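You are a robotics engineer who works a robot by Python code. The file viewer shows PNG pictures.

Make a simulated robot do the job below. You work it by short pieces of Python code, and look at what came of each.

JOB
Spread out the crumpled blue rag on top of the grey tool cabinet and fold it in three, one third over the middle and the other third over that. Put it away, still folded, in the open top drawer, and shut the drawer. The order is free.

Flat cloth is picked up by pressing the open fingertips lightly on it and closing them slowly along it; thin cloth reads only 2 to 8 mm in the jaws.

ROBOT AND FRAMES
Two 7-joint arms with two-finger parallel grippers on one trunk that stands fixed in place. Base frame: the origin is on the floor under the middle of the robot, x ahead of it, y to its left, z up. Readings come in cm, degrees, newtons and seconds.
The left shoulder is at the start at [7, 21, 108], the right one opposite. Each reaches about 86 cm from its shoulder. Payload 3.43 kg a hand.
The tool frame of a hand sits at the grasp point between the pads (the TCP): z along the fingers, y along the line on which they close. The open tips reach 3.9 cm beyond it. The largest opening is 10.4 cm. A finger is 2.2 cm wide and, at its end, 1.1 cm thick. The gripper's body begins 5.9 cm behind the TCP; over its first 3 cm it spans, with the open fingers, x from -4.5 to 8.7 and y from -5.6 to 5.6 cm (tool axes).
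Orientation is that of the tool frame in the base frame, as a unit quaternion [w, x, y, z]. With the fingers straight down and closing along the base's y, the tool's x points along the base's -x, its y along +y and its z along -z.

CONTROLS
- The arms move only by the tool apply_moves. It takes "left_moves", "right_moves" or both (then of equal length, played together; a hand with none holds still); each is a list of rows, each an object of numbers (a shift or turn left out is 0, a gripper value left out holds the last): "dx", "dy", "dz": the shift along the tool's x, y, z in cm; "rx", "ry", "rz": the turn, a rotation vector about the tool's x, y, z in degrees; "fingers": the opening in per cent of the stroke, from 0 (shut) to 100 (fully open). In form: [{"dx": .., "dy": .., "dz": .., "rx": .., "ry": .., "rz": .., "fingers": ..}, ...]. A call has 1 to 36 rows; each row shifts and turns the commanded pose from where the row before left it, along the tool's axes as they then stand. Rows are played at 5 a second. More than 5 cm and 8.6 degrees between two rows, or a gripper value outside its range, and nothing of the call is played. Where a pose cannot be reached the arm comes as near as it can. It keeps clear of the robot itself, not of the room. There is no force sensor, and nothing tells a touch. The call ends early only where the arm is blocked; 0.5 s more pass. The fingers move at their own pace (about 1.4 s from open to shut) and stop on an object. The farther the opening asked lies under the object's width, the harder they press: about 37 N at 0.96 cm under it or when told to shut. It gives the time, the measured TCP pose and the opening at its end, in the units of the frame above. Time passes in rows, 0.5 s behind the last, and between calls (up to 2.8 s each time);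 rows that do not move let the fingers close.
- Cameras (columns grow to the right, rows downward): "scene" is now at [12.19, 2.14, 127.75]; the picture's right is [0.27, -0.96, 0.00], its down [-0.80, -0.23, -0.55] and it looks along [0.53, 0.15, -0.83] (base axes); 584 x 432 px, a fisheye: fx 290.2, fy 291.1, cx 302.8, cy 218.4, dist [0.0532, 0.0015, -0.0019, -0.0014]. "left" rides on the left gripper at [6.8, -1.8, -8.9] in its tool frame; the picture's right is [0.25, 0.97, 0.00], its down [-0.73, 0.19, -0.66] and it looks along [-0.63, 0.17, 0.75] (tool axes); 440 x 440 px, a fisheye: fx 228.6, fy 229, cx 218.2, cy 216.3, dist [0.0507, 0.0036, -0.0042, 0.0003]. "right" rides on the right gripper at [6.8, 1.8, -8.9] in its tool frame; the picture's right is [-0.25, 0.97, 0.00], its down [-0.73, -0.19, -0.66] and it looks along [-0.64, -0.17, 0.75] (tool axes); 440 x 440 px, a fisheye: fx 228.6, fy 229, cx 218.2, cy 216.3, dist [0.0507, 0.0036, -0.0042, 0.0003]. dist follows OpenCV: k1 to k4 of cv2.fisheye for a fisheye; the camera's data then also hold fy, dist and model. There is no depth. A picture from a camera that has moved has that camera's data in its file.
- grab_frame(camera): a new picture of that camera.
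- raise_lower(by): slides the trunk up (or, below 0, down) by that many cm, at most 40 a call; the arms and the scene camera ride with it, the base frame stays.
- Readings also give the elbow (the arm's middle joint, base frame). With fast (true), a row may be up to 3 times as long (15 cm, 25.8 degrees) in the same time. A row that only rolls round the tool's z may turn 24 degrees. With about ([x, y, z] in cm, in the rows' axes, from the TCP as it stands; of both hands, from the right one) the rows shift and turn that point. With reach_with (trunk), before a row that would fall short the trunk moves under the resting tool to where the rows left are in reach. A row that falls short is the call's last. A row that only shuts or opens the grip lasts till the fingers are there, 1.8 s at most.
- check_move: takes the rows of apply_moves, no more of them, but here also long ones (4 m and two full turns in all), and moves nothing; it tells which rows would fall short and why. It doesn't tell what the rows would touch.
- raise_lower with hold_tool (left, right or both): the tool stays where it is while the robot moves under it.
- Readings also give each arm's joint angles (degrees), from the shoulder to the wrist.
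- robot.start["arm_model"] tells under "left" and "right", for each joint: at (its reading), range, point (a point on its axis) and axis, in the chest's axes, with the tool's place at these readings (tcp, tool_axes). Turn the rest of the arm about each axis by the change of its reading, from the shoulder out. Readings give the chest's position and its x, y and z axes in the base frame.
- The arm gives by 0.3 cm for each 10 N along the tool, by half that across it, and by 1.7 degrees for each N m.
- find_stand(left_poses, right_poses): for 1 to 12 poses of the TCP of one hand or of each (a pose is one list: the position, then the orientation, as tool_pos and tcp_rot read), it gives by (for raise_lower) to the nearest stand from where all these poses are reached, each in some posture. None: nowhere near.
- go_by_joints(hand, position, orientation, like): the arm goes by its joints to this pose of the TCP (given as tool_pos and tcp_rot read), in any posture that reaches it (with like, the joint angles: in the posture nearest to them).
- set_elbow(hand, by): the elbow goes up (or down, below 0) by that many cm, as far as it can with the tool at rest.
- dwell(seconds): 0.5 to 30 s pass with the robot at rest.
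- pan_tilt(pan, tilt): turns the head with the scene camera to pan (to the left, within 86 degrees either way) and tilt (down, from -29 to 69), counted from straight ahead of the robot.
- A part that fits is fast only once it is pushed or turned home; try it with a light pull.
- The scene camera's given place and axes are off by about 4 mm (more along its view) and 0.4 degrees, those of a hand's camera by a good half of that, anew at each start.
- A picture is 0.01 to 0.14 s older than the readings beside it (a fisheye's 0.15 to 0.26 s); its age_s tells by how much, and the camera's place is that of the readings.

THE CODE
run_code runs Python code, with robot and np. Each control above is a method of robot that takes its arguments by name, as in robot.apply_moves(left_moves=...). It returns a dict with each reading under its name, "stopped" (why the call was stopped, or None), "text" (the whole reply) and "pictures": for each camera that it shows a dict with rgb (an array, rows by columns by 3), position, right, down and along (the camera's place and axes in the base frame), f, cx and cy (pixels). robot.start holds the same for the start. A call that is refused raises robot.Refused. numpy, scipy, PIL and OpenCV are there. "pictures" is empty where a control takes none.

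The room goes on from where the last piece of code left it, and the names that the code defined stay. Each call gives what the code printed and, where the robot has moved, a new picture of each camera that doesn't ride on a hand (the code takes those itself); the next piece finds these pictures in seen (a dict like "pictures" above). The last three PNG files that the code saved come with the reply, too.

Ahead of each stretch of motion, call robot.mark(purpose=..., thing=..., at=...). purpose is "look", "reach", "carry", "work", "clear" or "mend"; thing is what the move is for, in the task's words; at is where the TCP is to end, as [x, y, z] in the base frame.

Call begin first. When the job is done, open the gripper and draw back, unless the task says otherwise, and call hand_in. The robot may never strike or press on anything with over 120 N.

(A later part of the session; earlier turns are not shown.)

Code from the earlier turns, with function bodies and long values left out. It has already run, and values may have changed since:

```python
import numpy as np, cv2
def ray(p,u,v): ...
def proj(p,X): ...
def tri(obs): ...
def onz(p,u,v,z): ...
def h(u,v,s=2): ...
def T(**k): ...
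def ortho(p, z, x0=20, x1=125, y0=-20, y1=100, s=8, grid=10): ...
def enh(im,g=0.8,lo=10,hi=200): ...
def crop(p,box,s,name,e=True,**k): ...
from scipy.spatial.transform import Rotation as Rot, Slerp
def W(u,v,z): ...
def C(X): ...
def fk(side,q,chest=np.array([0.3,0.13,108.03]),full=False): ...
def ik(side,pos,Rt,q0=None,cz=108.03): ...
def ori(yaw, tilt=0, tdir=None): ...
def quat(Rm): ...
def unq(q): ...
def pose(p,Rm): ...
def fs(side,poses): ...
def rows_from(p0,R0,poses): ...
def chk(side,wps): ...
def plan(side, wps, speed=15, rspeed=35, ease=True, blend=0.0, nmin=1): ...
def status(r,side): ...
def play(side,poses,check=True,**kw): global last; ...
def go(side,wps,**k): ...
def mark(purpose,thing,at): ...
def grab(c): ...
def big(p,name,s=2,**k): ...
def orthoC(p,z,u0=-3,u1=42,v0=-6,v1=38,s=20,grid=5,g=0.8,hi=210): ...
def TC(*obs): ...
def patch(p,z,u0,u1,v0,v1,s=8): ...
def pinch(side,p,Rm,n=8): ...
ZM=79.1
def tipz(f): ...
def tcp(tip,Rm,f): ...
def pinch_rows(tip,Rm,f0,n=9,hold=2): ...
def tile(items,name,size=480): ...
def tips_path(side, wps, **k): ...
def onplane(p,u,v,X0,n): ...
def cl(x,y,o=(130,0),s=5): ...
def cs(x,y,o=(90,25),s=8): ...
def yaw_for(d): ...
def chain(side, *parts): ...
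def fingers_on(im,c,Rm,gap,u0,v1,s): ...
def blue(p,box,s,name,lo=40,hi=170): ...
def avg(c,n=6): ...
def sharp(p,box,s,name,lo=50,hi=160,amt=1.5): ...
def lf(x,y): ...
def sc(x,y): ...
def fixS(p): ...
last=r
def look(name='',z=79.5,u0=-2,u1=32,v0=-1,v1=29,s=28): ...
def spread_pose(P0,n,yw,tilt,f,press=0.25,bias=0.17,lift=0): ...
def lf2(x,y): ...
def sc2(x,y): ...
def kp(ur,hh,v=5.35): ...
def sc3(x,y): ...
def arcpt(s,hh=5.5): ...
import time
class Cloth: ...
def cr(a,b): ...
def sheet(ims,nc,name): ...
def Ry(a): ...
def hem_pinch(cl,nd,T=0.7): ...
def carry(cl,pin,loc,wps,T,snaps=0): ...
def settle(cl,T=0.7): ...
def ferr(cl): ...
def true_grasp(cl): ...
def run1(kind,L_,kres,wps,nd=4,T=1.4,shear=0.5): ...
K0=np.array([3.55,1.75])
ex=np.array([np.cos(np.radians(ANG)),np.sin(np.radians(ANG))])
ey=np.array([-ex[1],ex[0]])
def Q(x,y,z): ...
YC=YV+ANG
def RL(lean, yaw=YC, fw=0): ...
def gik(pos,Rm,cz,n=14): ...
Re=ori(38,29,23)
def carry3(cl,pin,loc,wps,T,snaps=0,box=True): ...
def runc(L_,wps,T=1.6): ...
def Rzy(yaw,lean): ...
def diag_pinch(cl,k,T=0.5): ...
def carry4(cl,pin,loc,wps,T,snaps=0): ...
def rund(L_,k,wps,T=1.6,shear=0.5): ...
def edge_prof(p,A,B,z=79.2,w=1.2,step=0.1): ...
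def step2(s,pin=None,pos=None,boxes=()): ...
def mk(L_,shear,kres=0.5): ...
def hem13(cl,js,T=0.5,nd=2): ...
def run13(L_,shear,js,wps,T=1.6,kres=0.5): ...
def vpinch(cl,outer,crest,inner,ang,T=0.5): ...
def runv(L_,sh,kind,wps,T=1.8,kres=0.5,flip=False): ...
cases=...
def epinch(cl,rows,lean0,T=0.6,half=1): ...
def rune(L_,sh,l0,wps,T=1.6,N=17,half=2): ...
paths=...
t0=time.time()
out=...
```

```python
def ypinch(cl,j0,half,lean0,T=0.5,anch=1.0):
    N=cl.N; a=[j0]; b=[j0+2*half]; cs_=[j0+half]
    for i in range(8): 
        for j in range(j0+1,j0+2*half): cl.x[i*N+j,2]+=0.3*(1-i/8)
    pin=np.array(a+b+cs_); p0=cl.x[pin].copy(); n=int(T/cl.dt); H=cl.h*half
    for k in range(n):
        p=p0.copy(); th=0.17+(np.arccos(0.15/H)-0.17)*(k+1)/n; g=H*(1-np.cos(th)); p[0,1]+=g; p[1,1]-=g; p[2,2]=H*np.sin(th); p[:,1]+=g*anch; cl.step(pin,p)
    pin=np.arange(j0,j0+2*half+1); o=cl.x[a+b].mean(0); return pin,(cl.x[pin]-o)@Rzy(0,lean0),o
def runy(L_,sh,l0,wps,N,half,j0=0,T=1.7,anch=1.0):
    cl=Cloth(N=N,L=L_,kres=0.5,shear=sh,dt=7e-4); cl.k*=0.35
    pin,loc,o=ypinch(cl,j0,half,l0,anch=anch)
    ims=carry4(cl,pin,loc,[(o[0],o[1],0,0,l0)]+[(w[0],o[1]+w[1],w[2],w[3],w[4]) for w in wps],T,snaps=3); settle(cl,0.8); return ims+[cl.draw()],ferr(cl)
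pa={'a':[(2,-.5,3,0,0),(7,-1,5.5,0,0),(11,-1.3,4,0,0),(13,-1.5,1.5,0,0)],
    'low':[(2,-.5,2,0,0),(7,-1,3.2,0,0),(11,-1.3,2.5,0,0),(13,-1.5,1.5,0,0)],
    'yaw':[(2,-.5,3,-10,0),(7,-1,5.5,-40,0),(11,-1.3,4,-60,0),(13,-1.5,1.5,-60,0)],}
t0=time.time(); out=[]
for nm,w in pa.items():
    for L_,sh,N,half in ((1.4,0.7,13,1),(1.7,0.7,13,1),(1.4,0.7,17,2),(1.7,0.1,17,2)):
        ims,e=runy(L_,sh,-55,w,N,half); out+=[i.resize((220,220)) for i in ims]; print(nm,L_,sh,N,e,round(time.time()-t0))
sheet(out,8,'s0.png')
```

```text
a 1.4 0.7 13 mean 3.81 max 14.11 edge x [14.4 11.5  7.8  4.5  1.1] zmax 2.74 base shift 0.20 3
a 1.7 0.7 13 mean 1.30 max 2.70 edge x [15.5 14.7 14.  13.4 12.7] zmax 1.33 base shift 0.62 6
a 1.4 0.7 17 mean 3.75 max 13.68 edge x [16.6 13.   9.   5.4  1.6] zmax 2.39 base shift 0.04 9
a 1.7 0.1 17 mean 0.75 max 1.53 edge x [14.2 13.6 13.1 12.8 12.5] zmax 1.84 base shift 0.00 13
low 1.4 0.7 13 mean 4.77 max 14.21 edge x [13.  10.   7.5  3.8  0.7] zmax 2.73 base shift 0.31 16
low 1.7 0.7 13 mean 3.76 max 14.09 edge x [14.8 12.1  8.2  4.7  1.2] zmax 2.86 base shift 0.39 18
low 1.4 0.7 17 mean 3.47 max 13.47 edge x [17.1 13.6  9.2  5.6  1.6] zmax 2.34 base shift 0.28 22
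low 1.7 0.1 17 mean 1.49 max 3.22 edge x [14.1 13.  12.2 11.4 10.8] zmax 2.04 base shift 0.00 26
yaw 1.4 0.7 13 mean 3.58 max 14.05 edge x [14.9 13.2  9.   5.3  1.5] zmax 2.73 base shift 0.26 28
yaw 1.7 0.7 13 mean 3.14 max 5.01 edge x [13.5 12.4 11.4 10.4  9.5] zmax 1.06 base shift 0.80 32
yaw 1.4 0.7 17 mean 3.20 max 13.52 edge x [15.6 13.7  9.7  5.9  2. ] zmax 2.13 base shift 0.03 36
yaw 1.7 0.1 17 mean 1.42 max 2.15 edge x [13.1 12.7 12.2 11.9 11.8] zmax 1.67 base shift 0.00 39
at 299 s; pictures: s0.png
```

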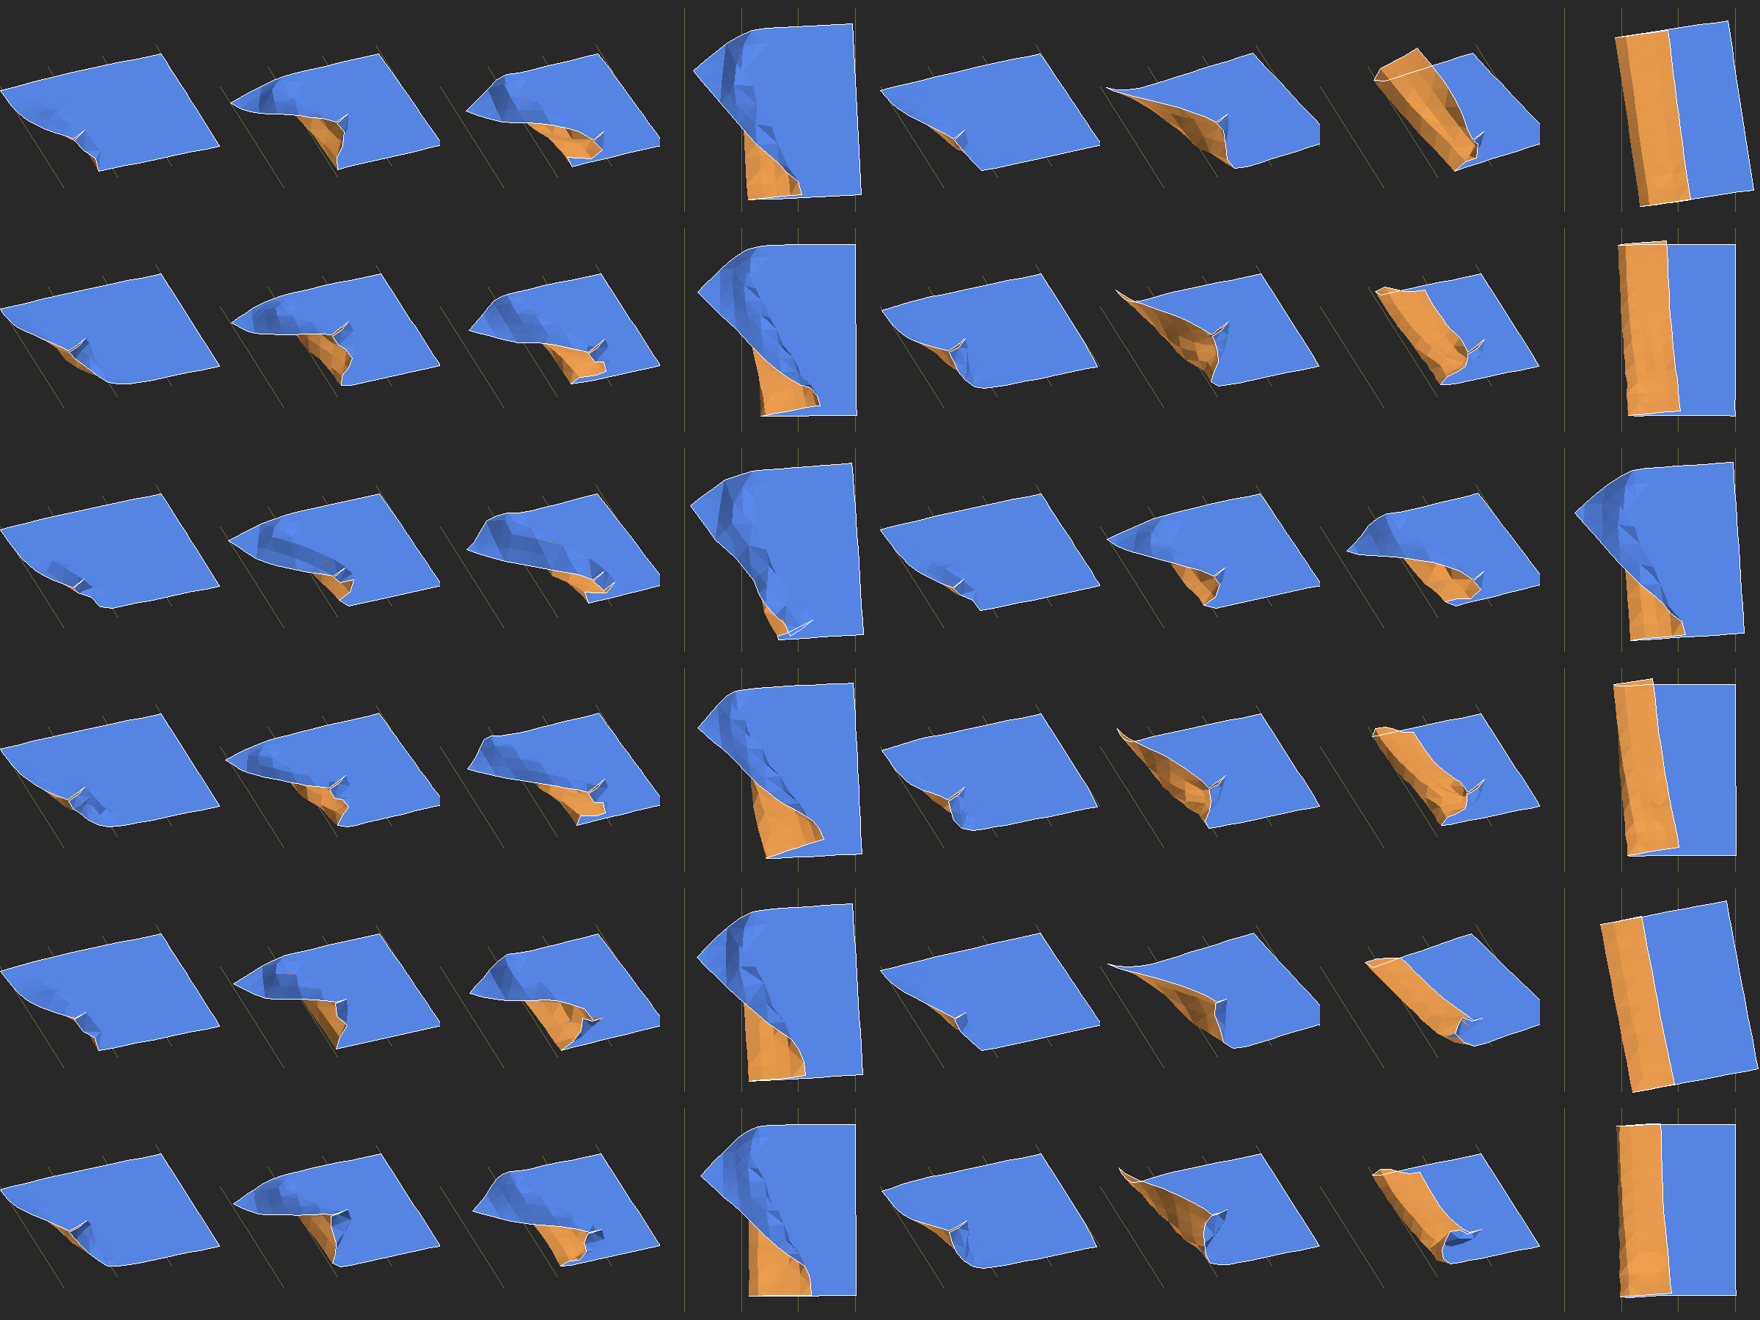

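```python
pa={'hi8':[(0.5,0,4,0,-20),(3,0,8,0,0),(9,-0.5,8,0,0),(13,-1.3,4.5,0,0),(13.5,-1.5,1.5,0,0)],
    'hi8cone':[(1,1,4,0,-20),(3.5,3,8,0,0),(9,4,8,-20,0),(13,3,4.5,-30,0),(13.5,-1.5,1.5,-30,0)],
    'hi11':[(0.5,0,5,0,-20),(3,0,10,0,0),(9,0,11,0,0),(14,-1,6,0,0),(13.5,-1.5,1.5,0,0)],
    'pull':[(0.5,-1,4,0,-20),(3,-2,7,0,0),(8,-3,7,0,0),(12,-4,4.5,0,0),(13.5,-4.5,1.5,0,0)],}
t0=time.time(); out=[]
for nm,w in pa.items():
    for L_,sh,N,half in ((1.4,0.7,13,1),(1.7,0.7,13,1),(1.4,0.7,17,2),(1.7,0.7,17,2)):
        ims,e=runy(L_,sh,-55,w,N,half); out+=[i.resize((220,220)) for i in ims]; print(nm,L_,sh,N,e,round(time.time()-t0))
sheet(out,8,'s0.png')
```

```text
hi8 1.4 0.7 13 mean 4.08 max 13.90 edge x [16.9 13.1  8.8  5.1  1.4] zmax 2.39 base shift -0.22 3
hi8 1.7 0.7 13 mean 1.43 max 2.40 edge x [15.6 14.7 13.8 12.9 11.9] zmax 1.30 base shift -0.10 7
hi8 1.4 0.7 17 mean 4.26 max 13.95 edge x [16.7 13.3  9.3  5.5  1.6] zmax 2.82 base shift -0.06 10
hi8 1.7 0.7 17 mean 4.16 max 14.05 edge x [16.5 13.   8.9  5.2  1.4] zmax 2.99 base shift -0.06 14
hi8cone 1.4 0.7 13 mean 1.19 max 1.47 edge x [14.5 14.6 14.7 14.8 14.9] zmax 1.72 base shift 0.16 17
hi8cone 1.7 0.7 13 mean 0.95 max 1.17 edge x [14.7 14.6 14.5 14.4 14.3] zmax 1.45 base shift 0.17 20
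hi8cone 1.4 0.7 17 mean 1.80 max 2.42 edge x [15.2 15.5 15.7 16.  16.3] zmax 1.27 base shift -0.01 25
hi8cone 1.7 0.7 17 mean 1.96 max 2.83 edge x [15.1 15.5 15.8 16.2 16.6] zmax 1.70 base shift -0.01 29
hi11 1.4 0.7 13 mean 4.41 max 12.83 edge x [14.6 11.6  8.5  5.4  2.3] zmax 3.20 base shift -1.08 33
hi11 1.7 0.7 13 mean 2.45 max 4.56 edge x [17.4 15.7 13.9 12.2 10.6] zmax 1.75 base shift -0.89 37
hi11 1.4 0.7 17 mean 5.01 max 14.69 edge x [14.9 13.2  9.3  5.5  1.4] zmax 2.82 base shift -0.81 41
hi11 1.7 0.7 17 mean 5.09 max 15.01 edge x [15.5 12.9  8.9  5.1  1. ] zmax 3.34 base shift -0.79 46
pull 1.4 0.7 13 mean 6.68 max 17.71 edge x [15.3 11.8  7.7  3.7 -0.4] zmax 2.57 base shift -0.38 50
pull 1.7 0.7 13 mean 6.72 max 17.79 edge x [15.4 11.6  7.3  3.4 -0.6] zmax 2.81 base shift -0.39 53
pull 1.4 0.7 17 mean 5.34 max 15.64 edge x [15.8 12.8  9.   5.   1.1] zmax 2.72 base shift -0.38 58
pull 1.7 0.7 17 mean 5.57 max 16.16 edge x [16.  12.7  8.8  4.9  0.8] zmax 3.10 base shift -0.40 62
at 299 s; pictures: s0.png
```

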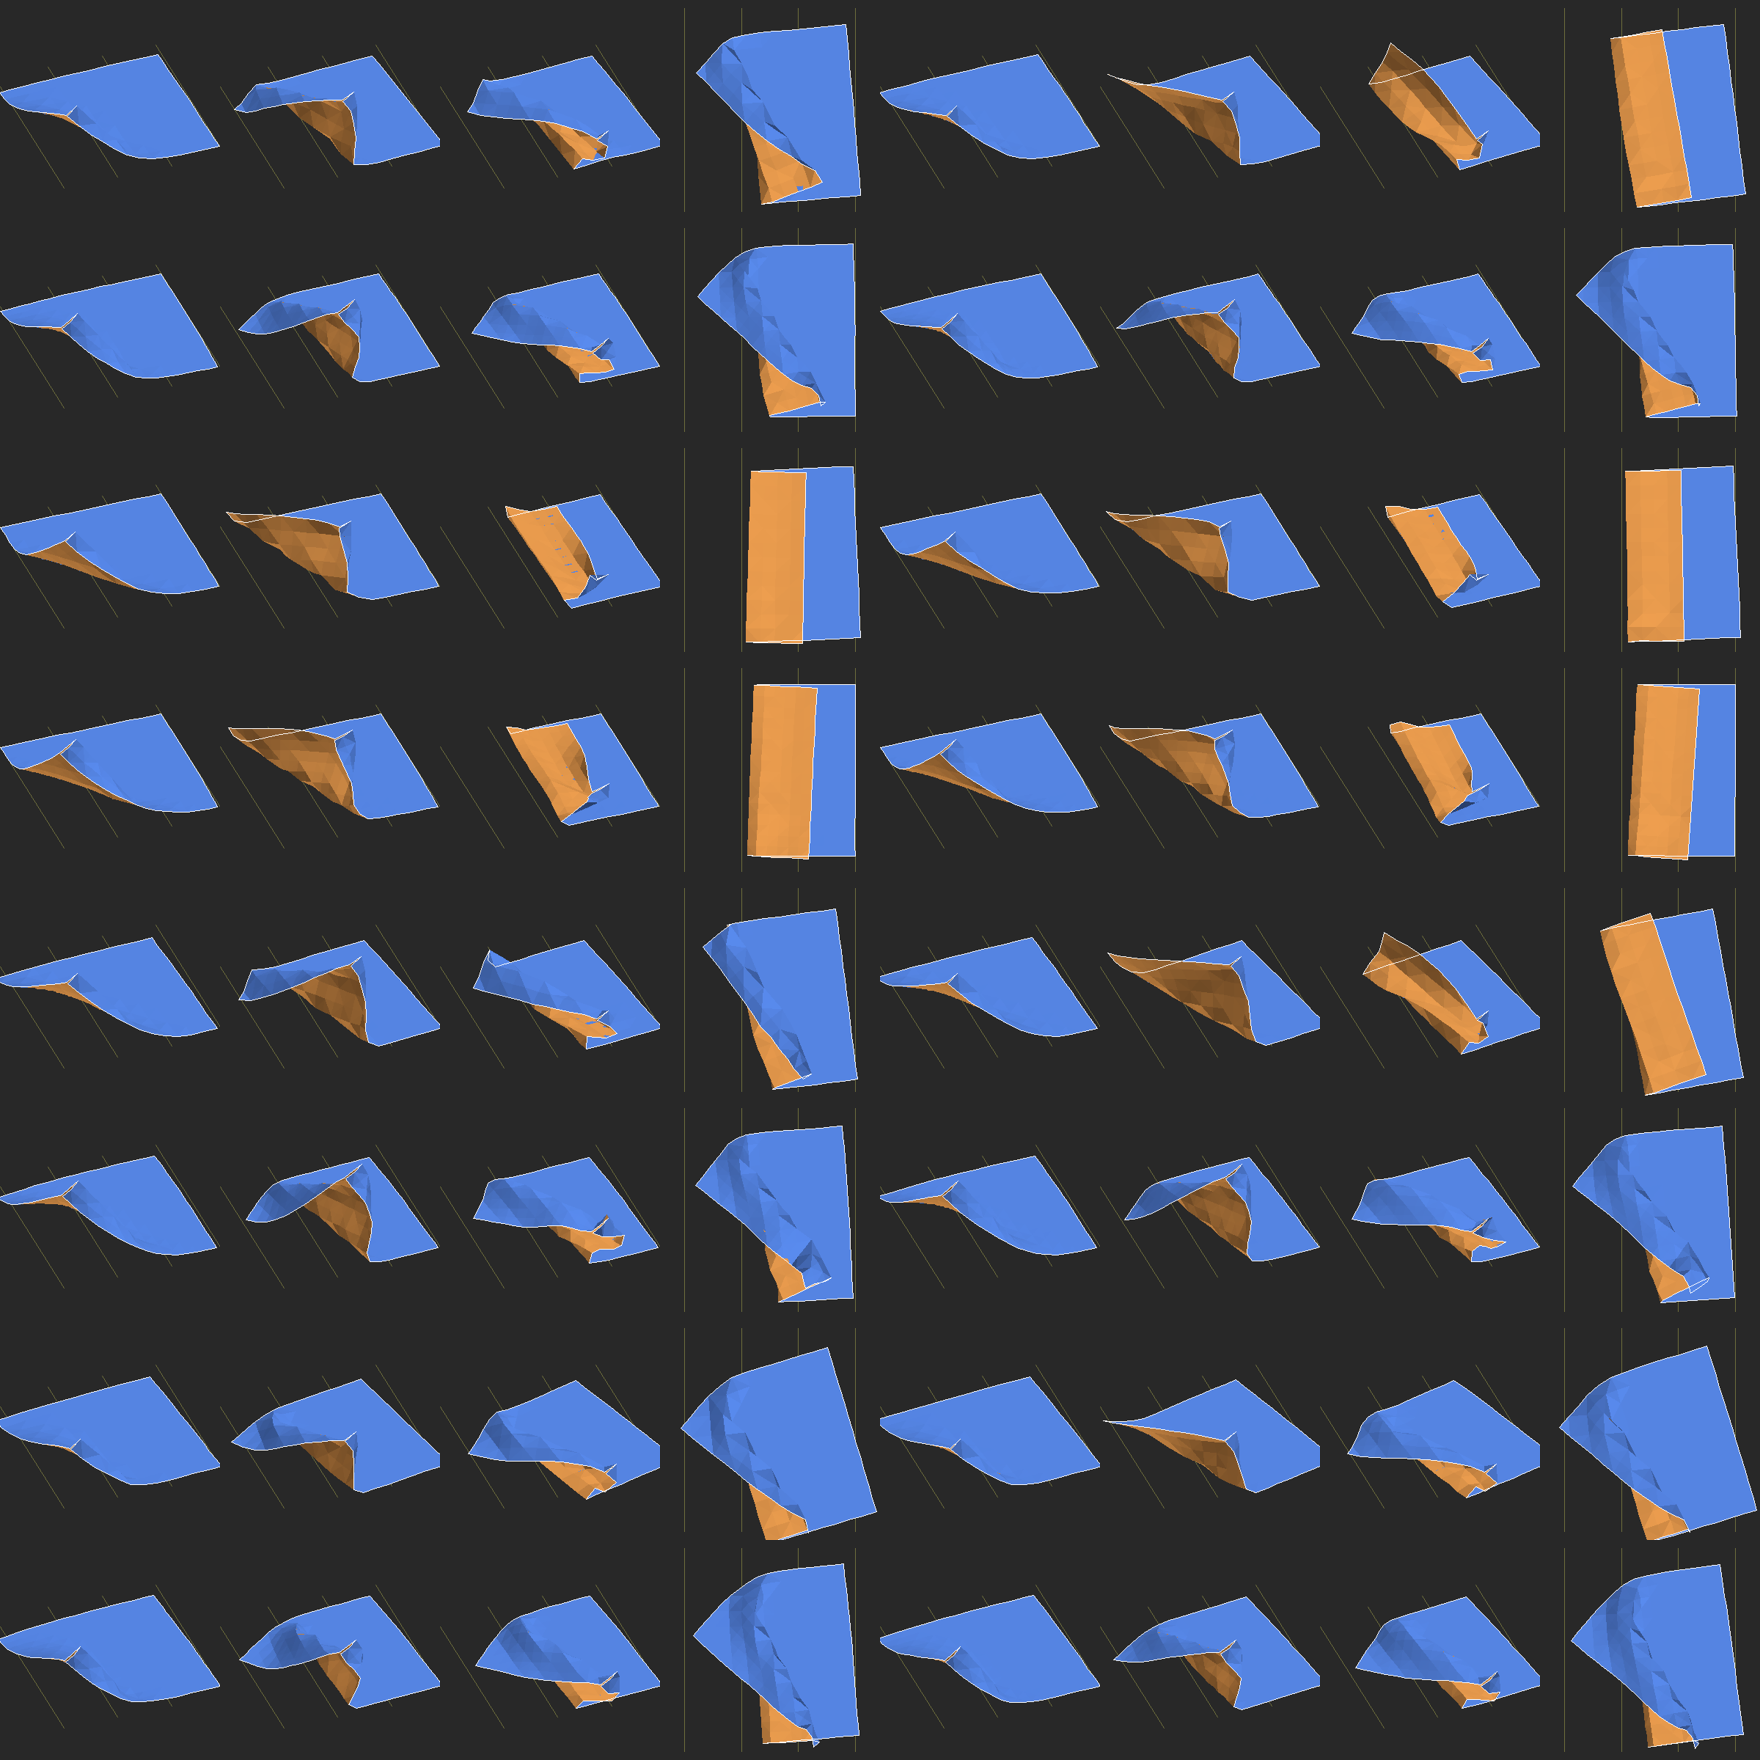

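```python
def rung(kind,L_,wps,l0=0,mu=0.6,kres=0.5,sh=0.7,T=2.0):
    N=13 if kind in('y','d','x','y1') else 17
    cl=Cloth(N=N,L=L_,kres=kres,shear=sh,dt=7e-4,mu=mu); cl.k*=0.35; ang=0
    if kind=='y': pin,loc,o=ypinch(cl,0,1,l0)
    if kind=='y1': pin,loc,o=ypinch(cl,1,1,l0,anch=0)
    if kind=='Y': pin,loc,o=ypinch(cl,0,2,l0)
    if kind=='Y1': pin,loc,o=ypinch(cl,1,2,l0,anch=0)
    if kind=='d': ang=45; pin,loc,o=vpinch(cl,[(0,0)],[(1,1)],[(2,2)],ang)
    if kind=='x': ang=0; pin,loc,o=vpinch(cl,[(0,0)],[(1,0)],[(2,0)],ang)
    ims=carry4(cl,pin,loc,[(o[0],o[1],0,ang,l0)]+[(w[0]-(o[0] if k>1 else -o[0]*(1-k)),o[1]+w[1],w[2],ang+w[3],w[4]) for k,w in enumerate(wps)],T,snaps=3); settle(cl,0.7); return ims+[cl.draw()],ferr(cl)
cone=lambda le,yw=-30:[(1,1.5,4,0,le/2),(4,4,7,0,le),(9,5.5,6,yw*.7,le),(12.5,4.5,3,yw,le),(13,-1,1.5,yw,le)]
t0=time.time(); out=[]
for kind,L_,w,kw in [('y',1.4,cone(0),{}),('Y',1.5,cone(0),{}),('Y1',1.5,cone(0),dict(l0=-50)),('Y1',1.5,cone(0),{}),('d',1.5,cone(0,-70),{}),('x',1.5,cone(0,0),{}),
        ('Y',1.5,cone(0),dict(l0=-50,mu=0.3)),('Y',1.5,cone(0),dict(l0=-50,kres=0.9)),('Y',1.2,cone(0),dict(l0=-50)),('Y',2.0,cone(0),dict(l0=-50)),('Y',1.5,cone(0,-80),{}),('Y',1.5,cone(0),dict(l0=-50,sh=0.05))]:
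    ims,e=rung(kind,L_,w,**kw); out+=[i.resize((220,220)) for i in ims]; print(kind,L_,kw,w[-1],e,round(time.time()-t0))
sheet(out,8,'s0.png')
```

```text
y 1.4 {} (13, -1, 1.5, -30, 0) mean 1.99 max 2.63 edge x [16.2 16.1 15.9 15.8 15.7] zmax 1.72 base shift -0.01 5
Y 1.5 {} (13, -1, 1.5, -30, 0) mean 1.24 max 1.65 edge x [14.9 15.  15.1 15.3 15.5] zmax 1.42 base shift -0.02 9
Y1 1.5 {'l0': -50} (13, -1, 1.5, -30, 0) mean 3.25 max 5.59 edge x [13.7 15.  16.2 17.5 18.7] zmax 1.66 base shift -0.41 15
Y1 1.5 {} (13, -1, 1.5, -30, 0) mean 3.35 max 5.69 edge x [13.8 15.1 16.3 17.6 18.8] zmax 1.67 base shift -0.42 20
d 1.5 {} (13, -1, 1.5, -70, 0) mean 1.14 max 1.20 edge x [13.2 13.2 13.1 13.1 13.1] zmax 1.01 base shift -0.64 23
x 1.5 {} (13, -1, 1.5, 0, 0) mean 7.69 max 14.43 edge x [ 5.8  3.8  2.5  0.7 -0.3] zmax 1.90 base shift 0.04 26
Y 1.5 {'l0': -50, 'mu': 0.3} (13, -1, 1.5, -30, 0) mean 1.21 max 2.34 edge x [16.  15.3 14.6 13.9 13.3] zmax 1.35 base shift 0.17 31
Y 1.5 {'l0': -50, 'kres': 0.9} (13, -1, 1.5, -30, 0) mean 0.83 max 1.39 edge x [15.3 14.9 14.7 14.5 14.3] zmax 1.37 base shift -0.01 36
Y 1.2 {'l0': -50} (13, -1, 1.5, -30, 0) mean 1.36 max 1.71 edge x [15.7 15.5 15.3 15.2 15.1] zmax 1.02 base shift 0.02 40
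Y 2.0 {'l0': -50} (13, -1, 1.5, -30, 0) mean 0.65 max 1.37 edge x [14.8 14.2 13.7 13.2 12.8] zmax 2.12 base shift -0.02 44
Y 1.5 {} (13, -1, 1.5, -80, 0) mean 1.91 max 6.08 edge x [11.9 12.8 12.4 12.  11.3] zmax 3.97 base shift -0.04 48
Y 1.5 {'l0': -50, 'sh': 0.05} (13, -1, 1.5, -30, 0) mean 2.38 max 5.42 edge x [13.8 12.9 11.3  9.7  8.7] zmax 1.69 base shift -0.00 52
at 299 s; pictures: s0.png
```

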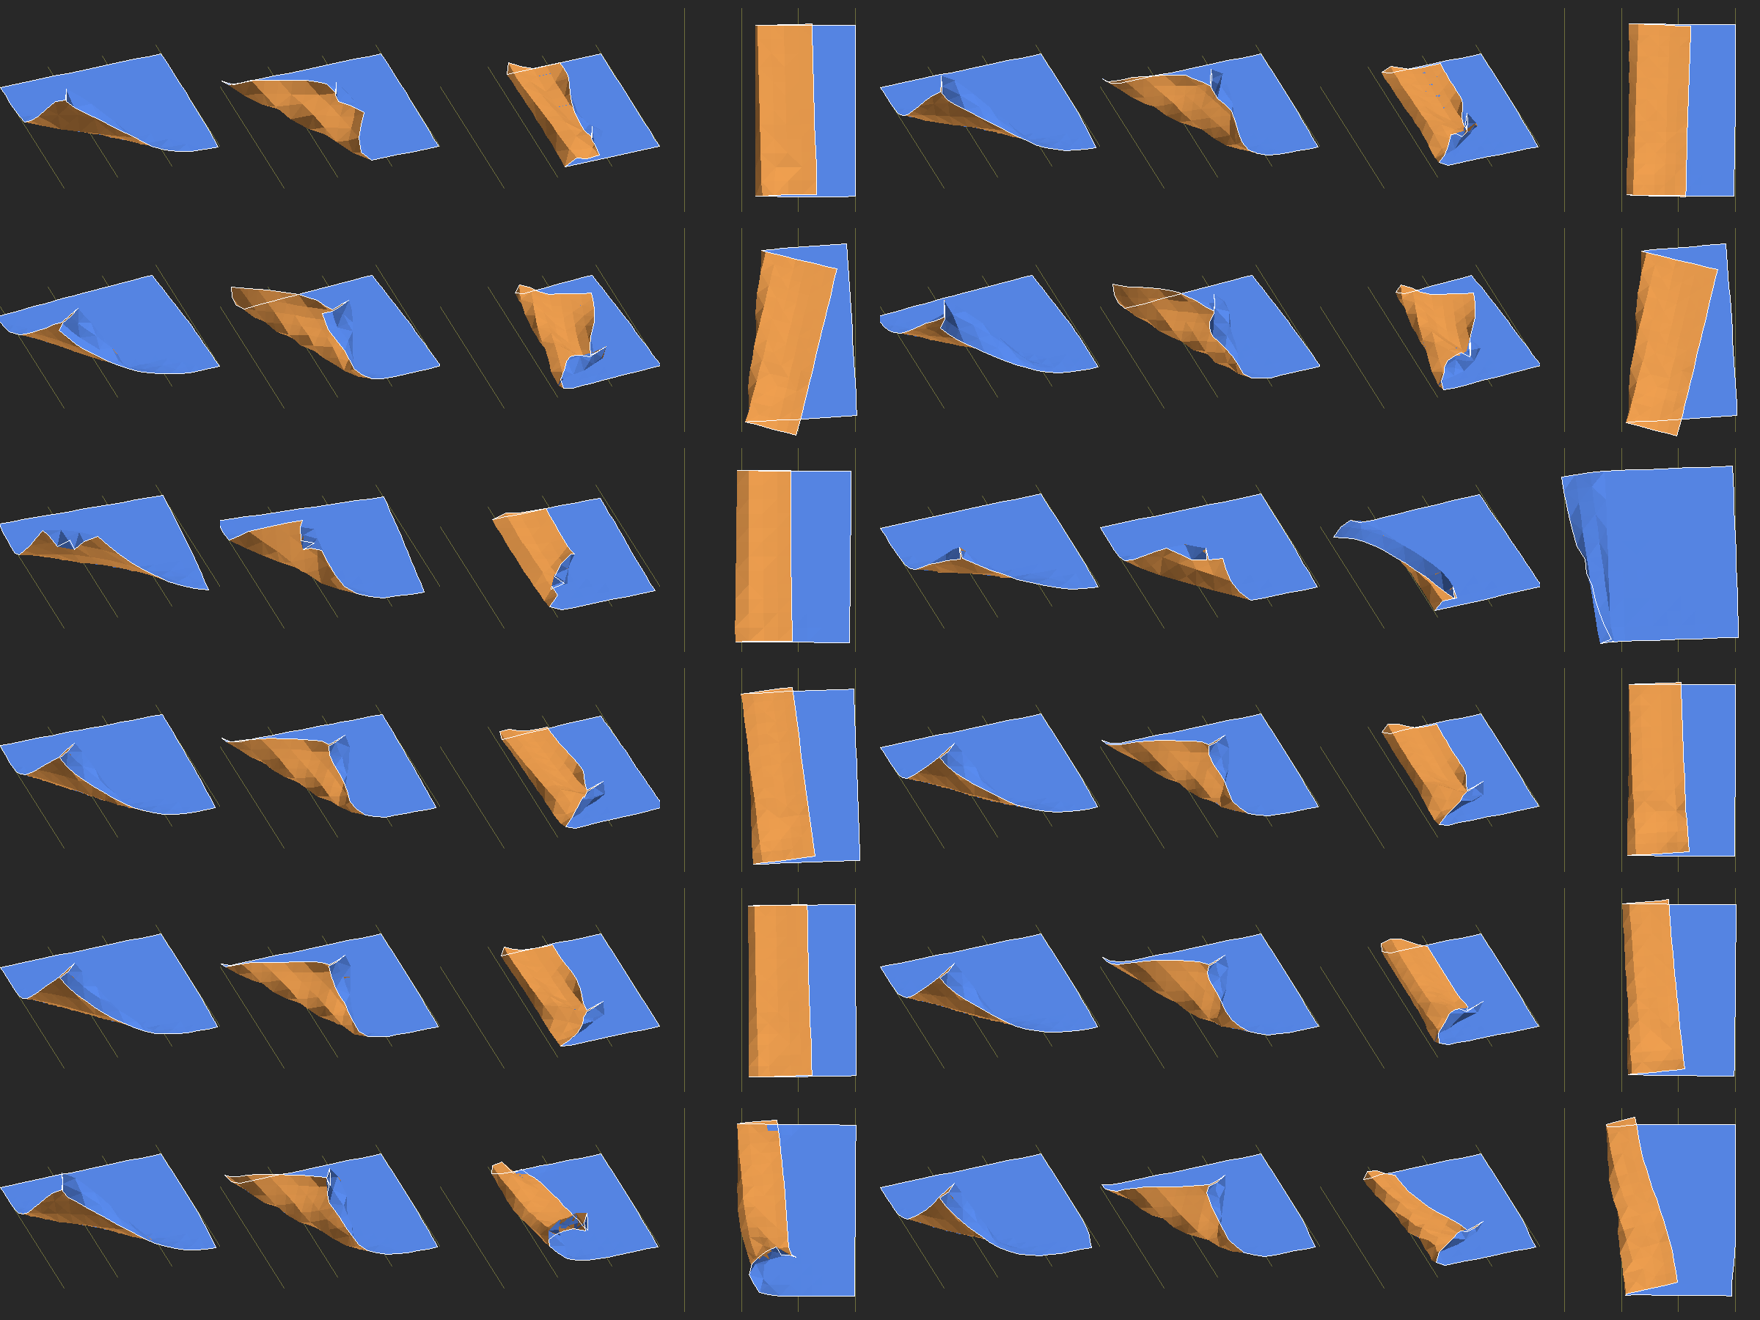

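```python
def RY(dyaw=0,lean=0):
    # fingers close along the rag's y (turned by dyaw); lean>0: body leans toward the rag's +x
    ax=np.array([np.cos(np.radians(YC)),np.sin(np.radians(YC)),0])
    return Rot.from_rotvec(ax*np.radians(lean)).as_matrix()@ori(YC-90+dyaw)
for le in (0,10,20):
    print(le,chk('left',[(tcp(Q(20,18,4),Re,0),Re),(tcp(Q(20.9,3.1,5),RY(0,le),52),RY(0,le)),(tcp(Q(20.9,3.1,0),RY(0,le),52),RY(0,le)),(tcp(Q(20.9,5.8,0),RY(0,le),0),RY(0,le))])[:200])
print(chk('left',[(tcp(Q(20,18,4),Re,0),Re)]+[(tcp(Q(x,y,z),RY(a,le),0),RY(a,le)) for x,y,z,a,le in [(20.9,5.8,0,0,0),(20,7.3,4,0,-15),(17,9.8,7,0,-30),(12,11.3,6,20,-40),(8.5,10.3,3.5,30,-35),(8,4.8,2,30,-35)]])[:300])
```

```text
0 every row is in reach
10 left hand would fall short: row 2, 3, 4 (row 2: joint 1, 2 at its end (1 is at the shoulder); short by 4.4 cm and 28.0 degrees; another posture of the arm reaches the last pose; with reach_with the ro
20 left hand would fall short: row 2, 3, 4 (row 2: joint 1, 2 at its end (1 is at the shoulder); short by 7.6 cm and 50.0 degrees; another posture of the arm reaches the last pose; with reach_with the ro
every row is in reach
at 299 s; pictures: scene
```

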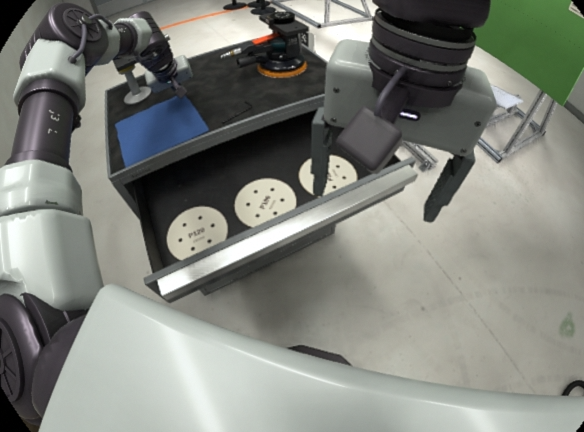

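```python
mark('reach','blue rag: front-right corner',tcp(Q(20.9,3.1,5),RY(),52))
ps=tips_path('left',[(W(21.9,23.6,ZM+2.8),Re,0),(Q(20.3,13,5.5),ori(0,15,10),25),(Q(20.8,3.2,4.5),RY(),52)],speed=13,rspeed=38,blend=1.0)
print(len(ps)); r=play('left',ps)
L,S=look()
```

```text
14
t=302.5 left pos [58.67 41.16 86.8 ] cab [24.04  6.55 86.8 ] err [-0.09 -0.14  0.11] aerr 0.8 gap 5.65 q [-57.0, 145.9, 35.0, 66.1, -67.4, 38.0, 76.1] chest z 103.06 stopped None
at 303 s; pictures: scene, a.png, b.png, c.png
```

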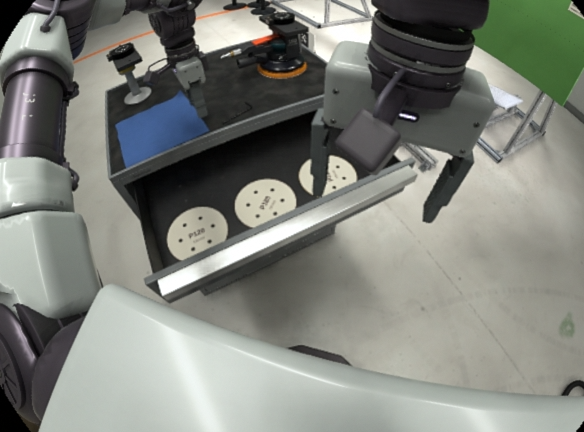

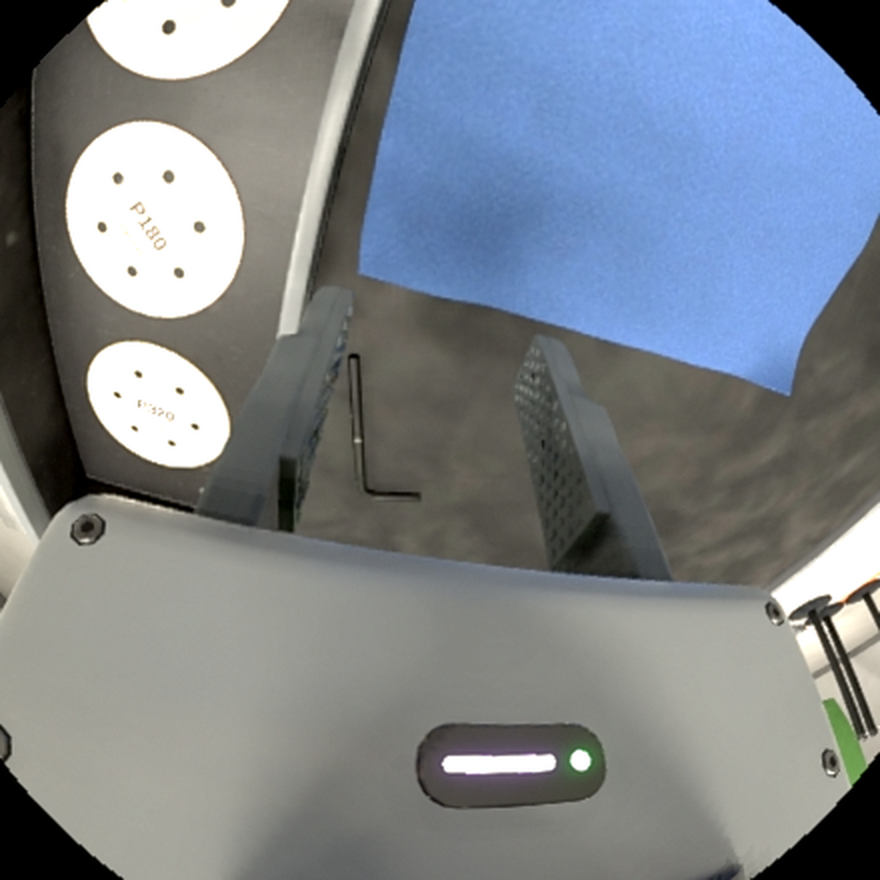

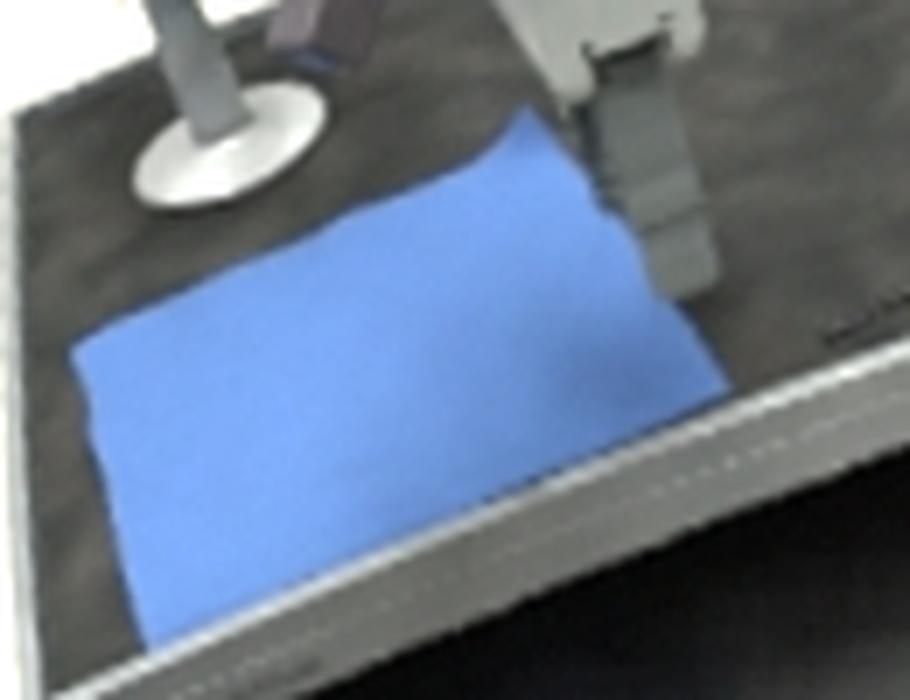

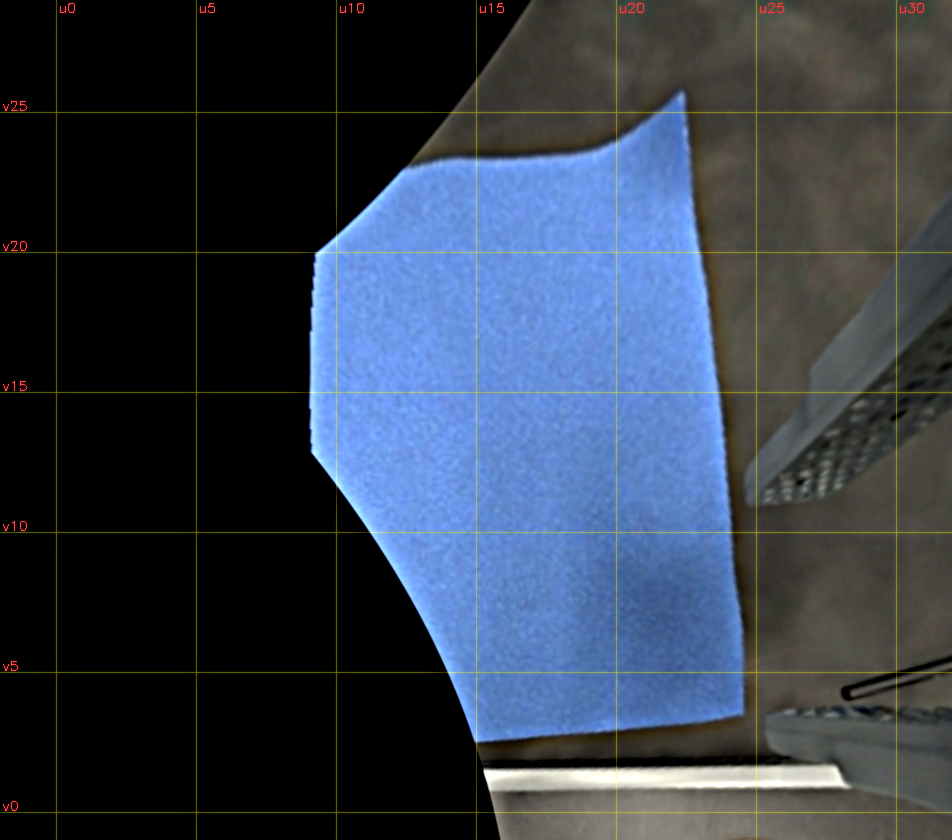

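```python
L=avg('left',6); S=avg('scene',6)
print('K2',TC((L,*h(791,395)),(fixS(S),105+526/7-.5,75+107/7-.5)))
def XY(P):
    d=C(P)[:2]-K0; return np.array([d@ex,d@ey]).round(2)
for nm,px in (('K3',(359,272)),('edge',(450,298)),('edge',(540,322)),('edge',(640,350)),('front',(378,150)),('front',(410,10))):
    P=onz(L,*h(*px),79.2); print(nm,C(P).round(2),XY(P))
print(robot.start['text'][:0], last['text'][:900])
```

```text
K2 (array([21.66, 23.04, 81.57]), [0.02, 0.02])
K3 [24.62  3.52 79.2 ] [21.14 -0.03]
edge [24.53  7.19 79.2 ] [21.37  3.63]
edge [24.24 11.02 79.2 ] [21.4   7.46]
edge [23.74 15.91 79.2 ] [21.32 12.39]
front [20.01  2.92 79.2 ] [16.5  -0.24]
front [15.25  2.45 79.2 ] [11.72 -0.3 ]
 t: 302.5
left_tool_pos: [58.67, 41.16, 86.8]
left_tcp_rot: [0.007, 0.347, 0.938, 0.0]
left_finger_gap: 5.65
left_joint angles: [-57.0, 145.9, 35.0, 66.1, -67.4, 38.0, 76.1]
left_elbow: [33.84, 39.37, 117.57]
right_tool_pos: [30.9, 0.31, 102.93]
right_tcp_rot: [-0.001, -0.001, 1.0, -0.001]
right_finger_gap: 10.39
right_joint angles: [140.2, 10.9, -85.7, 120.0, -71.6, 48.4, -150.8]
right_elbow: [29.74, -24.92, 130.57]
left joints allow a turn about the tool's z of: [240.0, -100.0]
trunk travel left (down, up): [-52.5, 41.5]
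chest position: [0.44, 0.04, 103.06]
chest axes: [[1.0, 0.0, -0.0037], [0.0, 1.0, -0.0015], [0.0037, 0.0015, 1.0]]
head pan, tilt: [15.9, 56.4]
at 303 s; pictures: none, as the robot has not moved
```

```python
def ypinch_rows(x,yin,f0,Rm,z=-0.2,n=8,hold=1):
    out=[]
    for f in [f0*(1-(i+1)/n) for i in range(n)]+[0.]*hold:
        out.append((tcp(Q(x,yin-10.39*f/200,z),Rm,f),Rm,f))
    return out
mark('reach','blue rag: front-right corner',tcp(Q(21.2,6.0,-0.2),RY(),0))
ps=chain('left',lambda:tips_path('left',[(Q(21.2,3.35,1.0),RY(),52),(Q(21.2,3.35,-0.2),RY(),52)],speed=7))+ypinch_rows(21.2,6.05,52,RY())
r=play('left',ps)
L,S=look()
```

```text
NOT PLAYED: left hand would fall short: row 13 (row 13: joint 1, 2 at its end (1 is at the shoulder); short by 0.5 cm and 0.0 degrees; another posture of the arm reaches the last pose; with reach_with the robot looks for a place from which the rows are in reach)
at 303 s; pictures: scene, a.png, b.png, c.png
```

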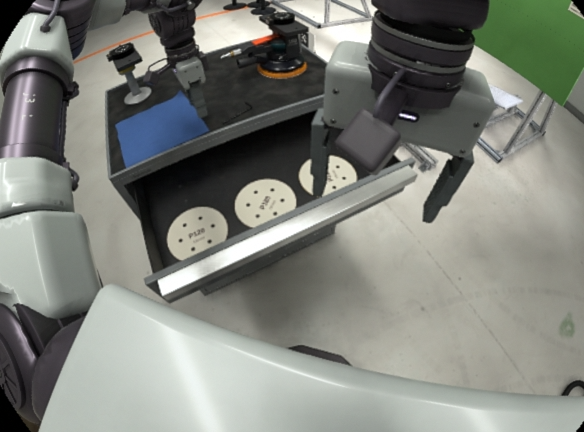

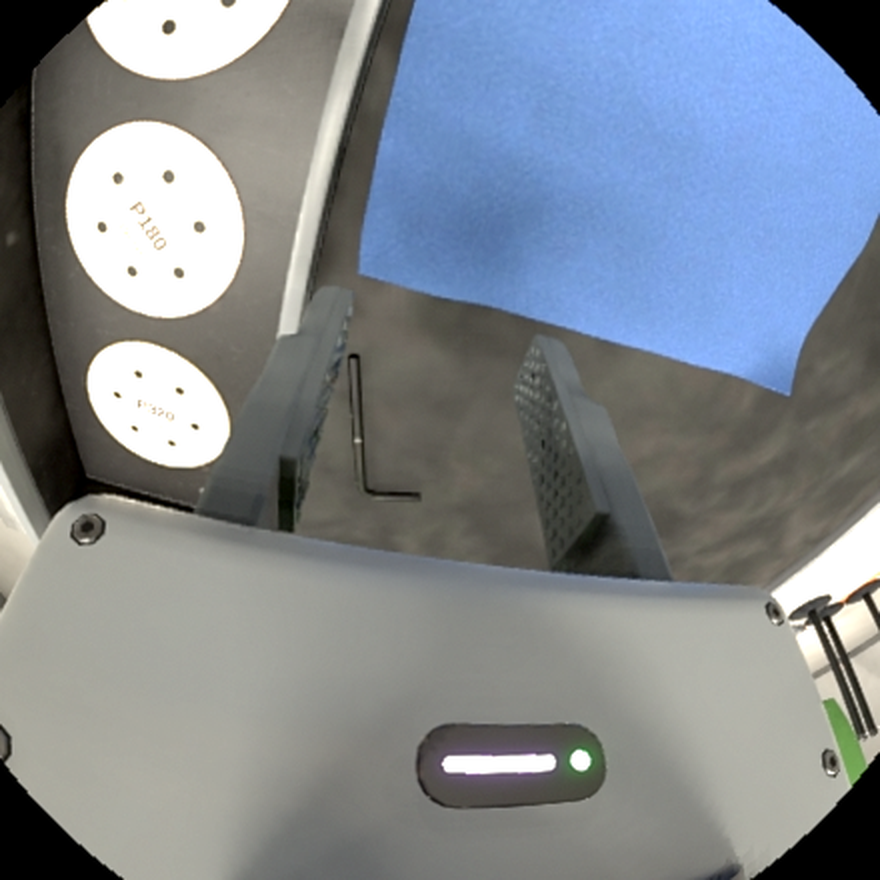

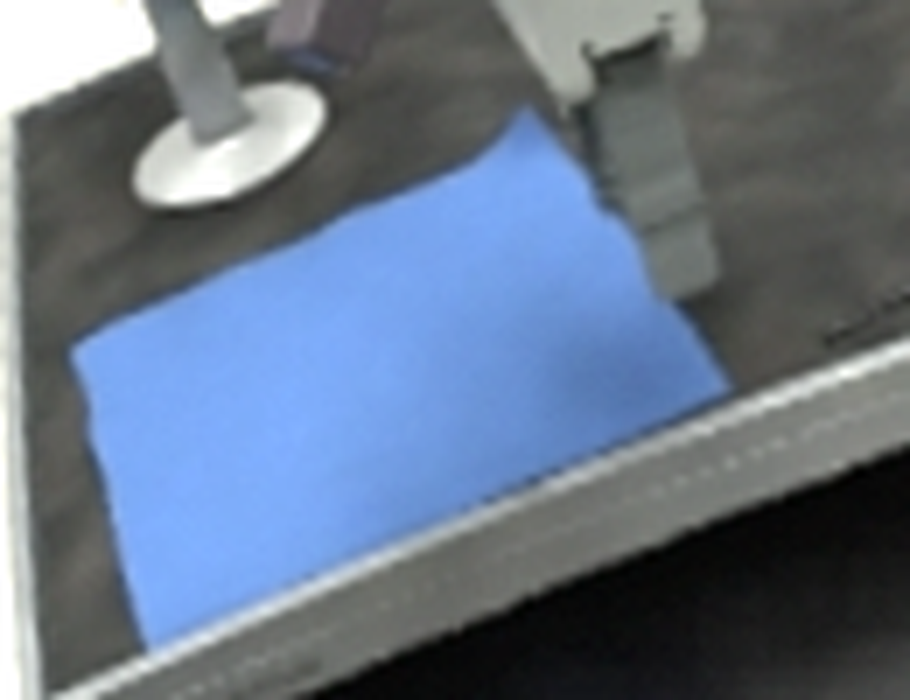

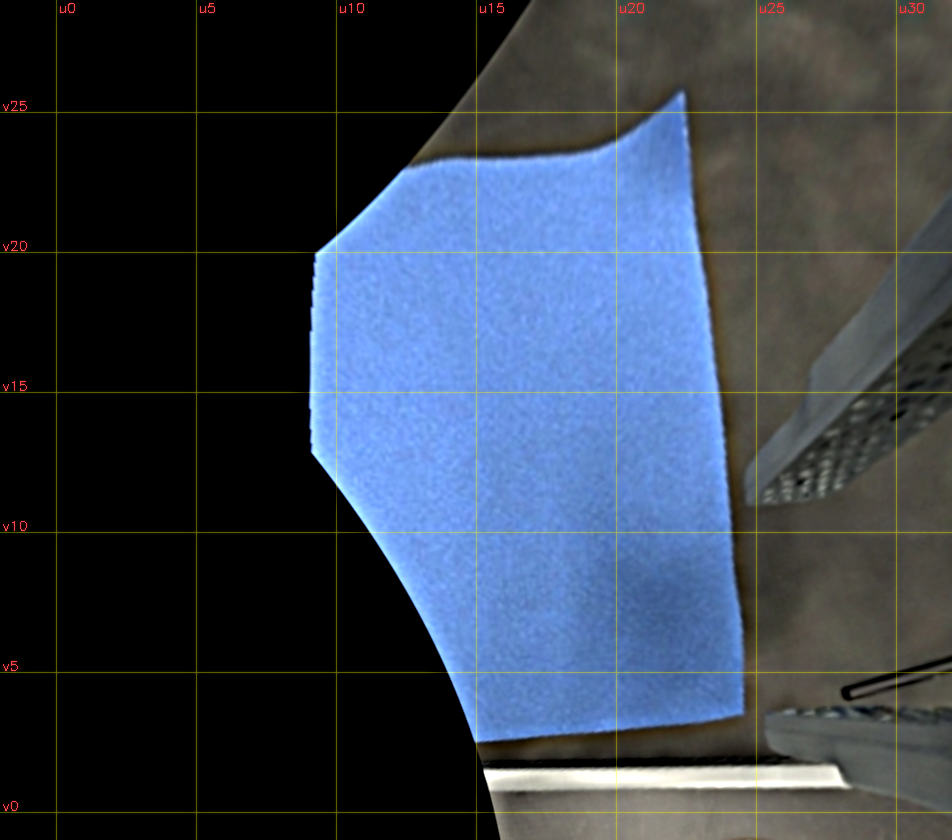

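```python
Rp=RY(0,-4)
ps=chain('left',lambda:tips_path('left',[(Q(21.2,3.35,1.0),Rp,52),(Q(21.2,3.35,-0.17),Rp,52)],speed=7))+ypinch_rows(21.2,6.05,52,Rp,z=-0.17)
r=play('left',ps)
L,S=look()
```

```text
t=305.7 left pos [60.87 43.09 81.44] cab [24.19  9.47 81.44] err [ 0.06 -0.21  0.31] aerr 0.6 gap 0.24 q [-65.1, 144.5, 35.0, 59.0, -59.1, 38.5, 74.8] chest z 103.07 stopped None
at 306 s; pictures: scene, a.png, b.png, c.png
```

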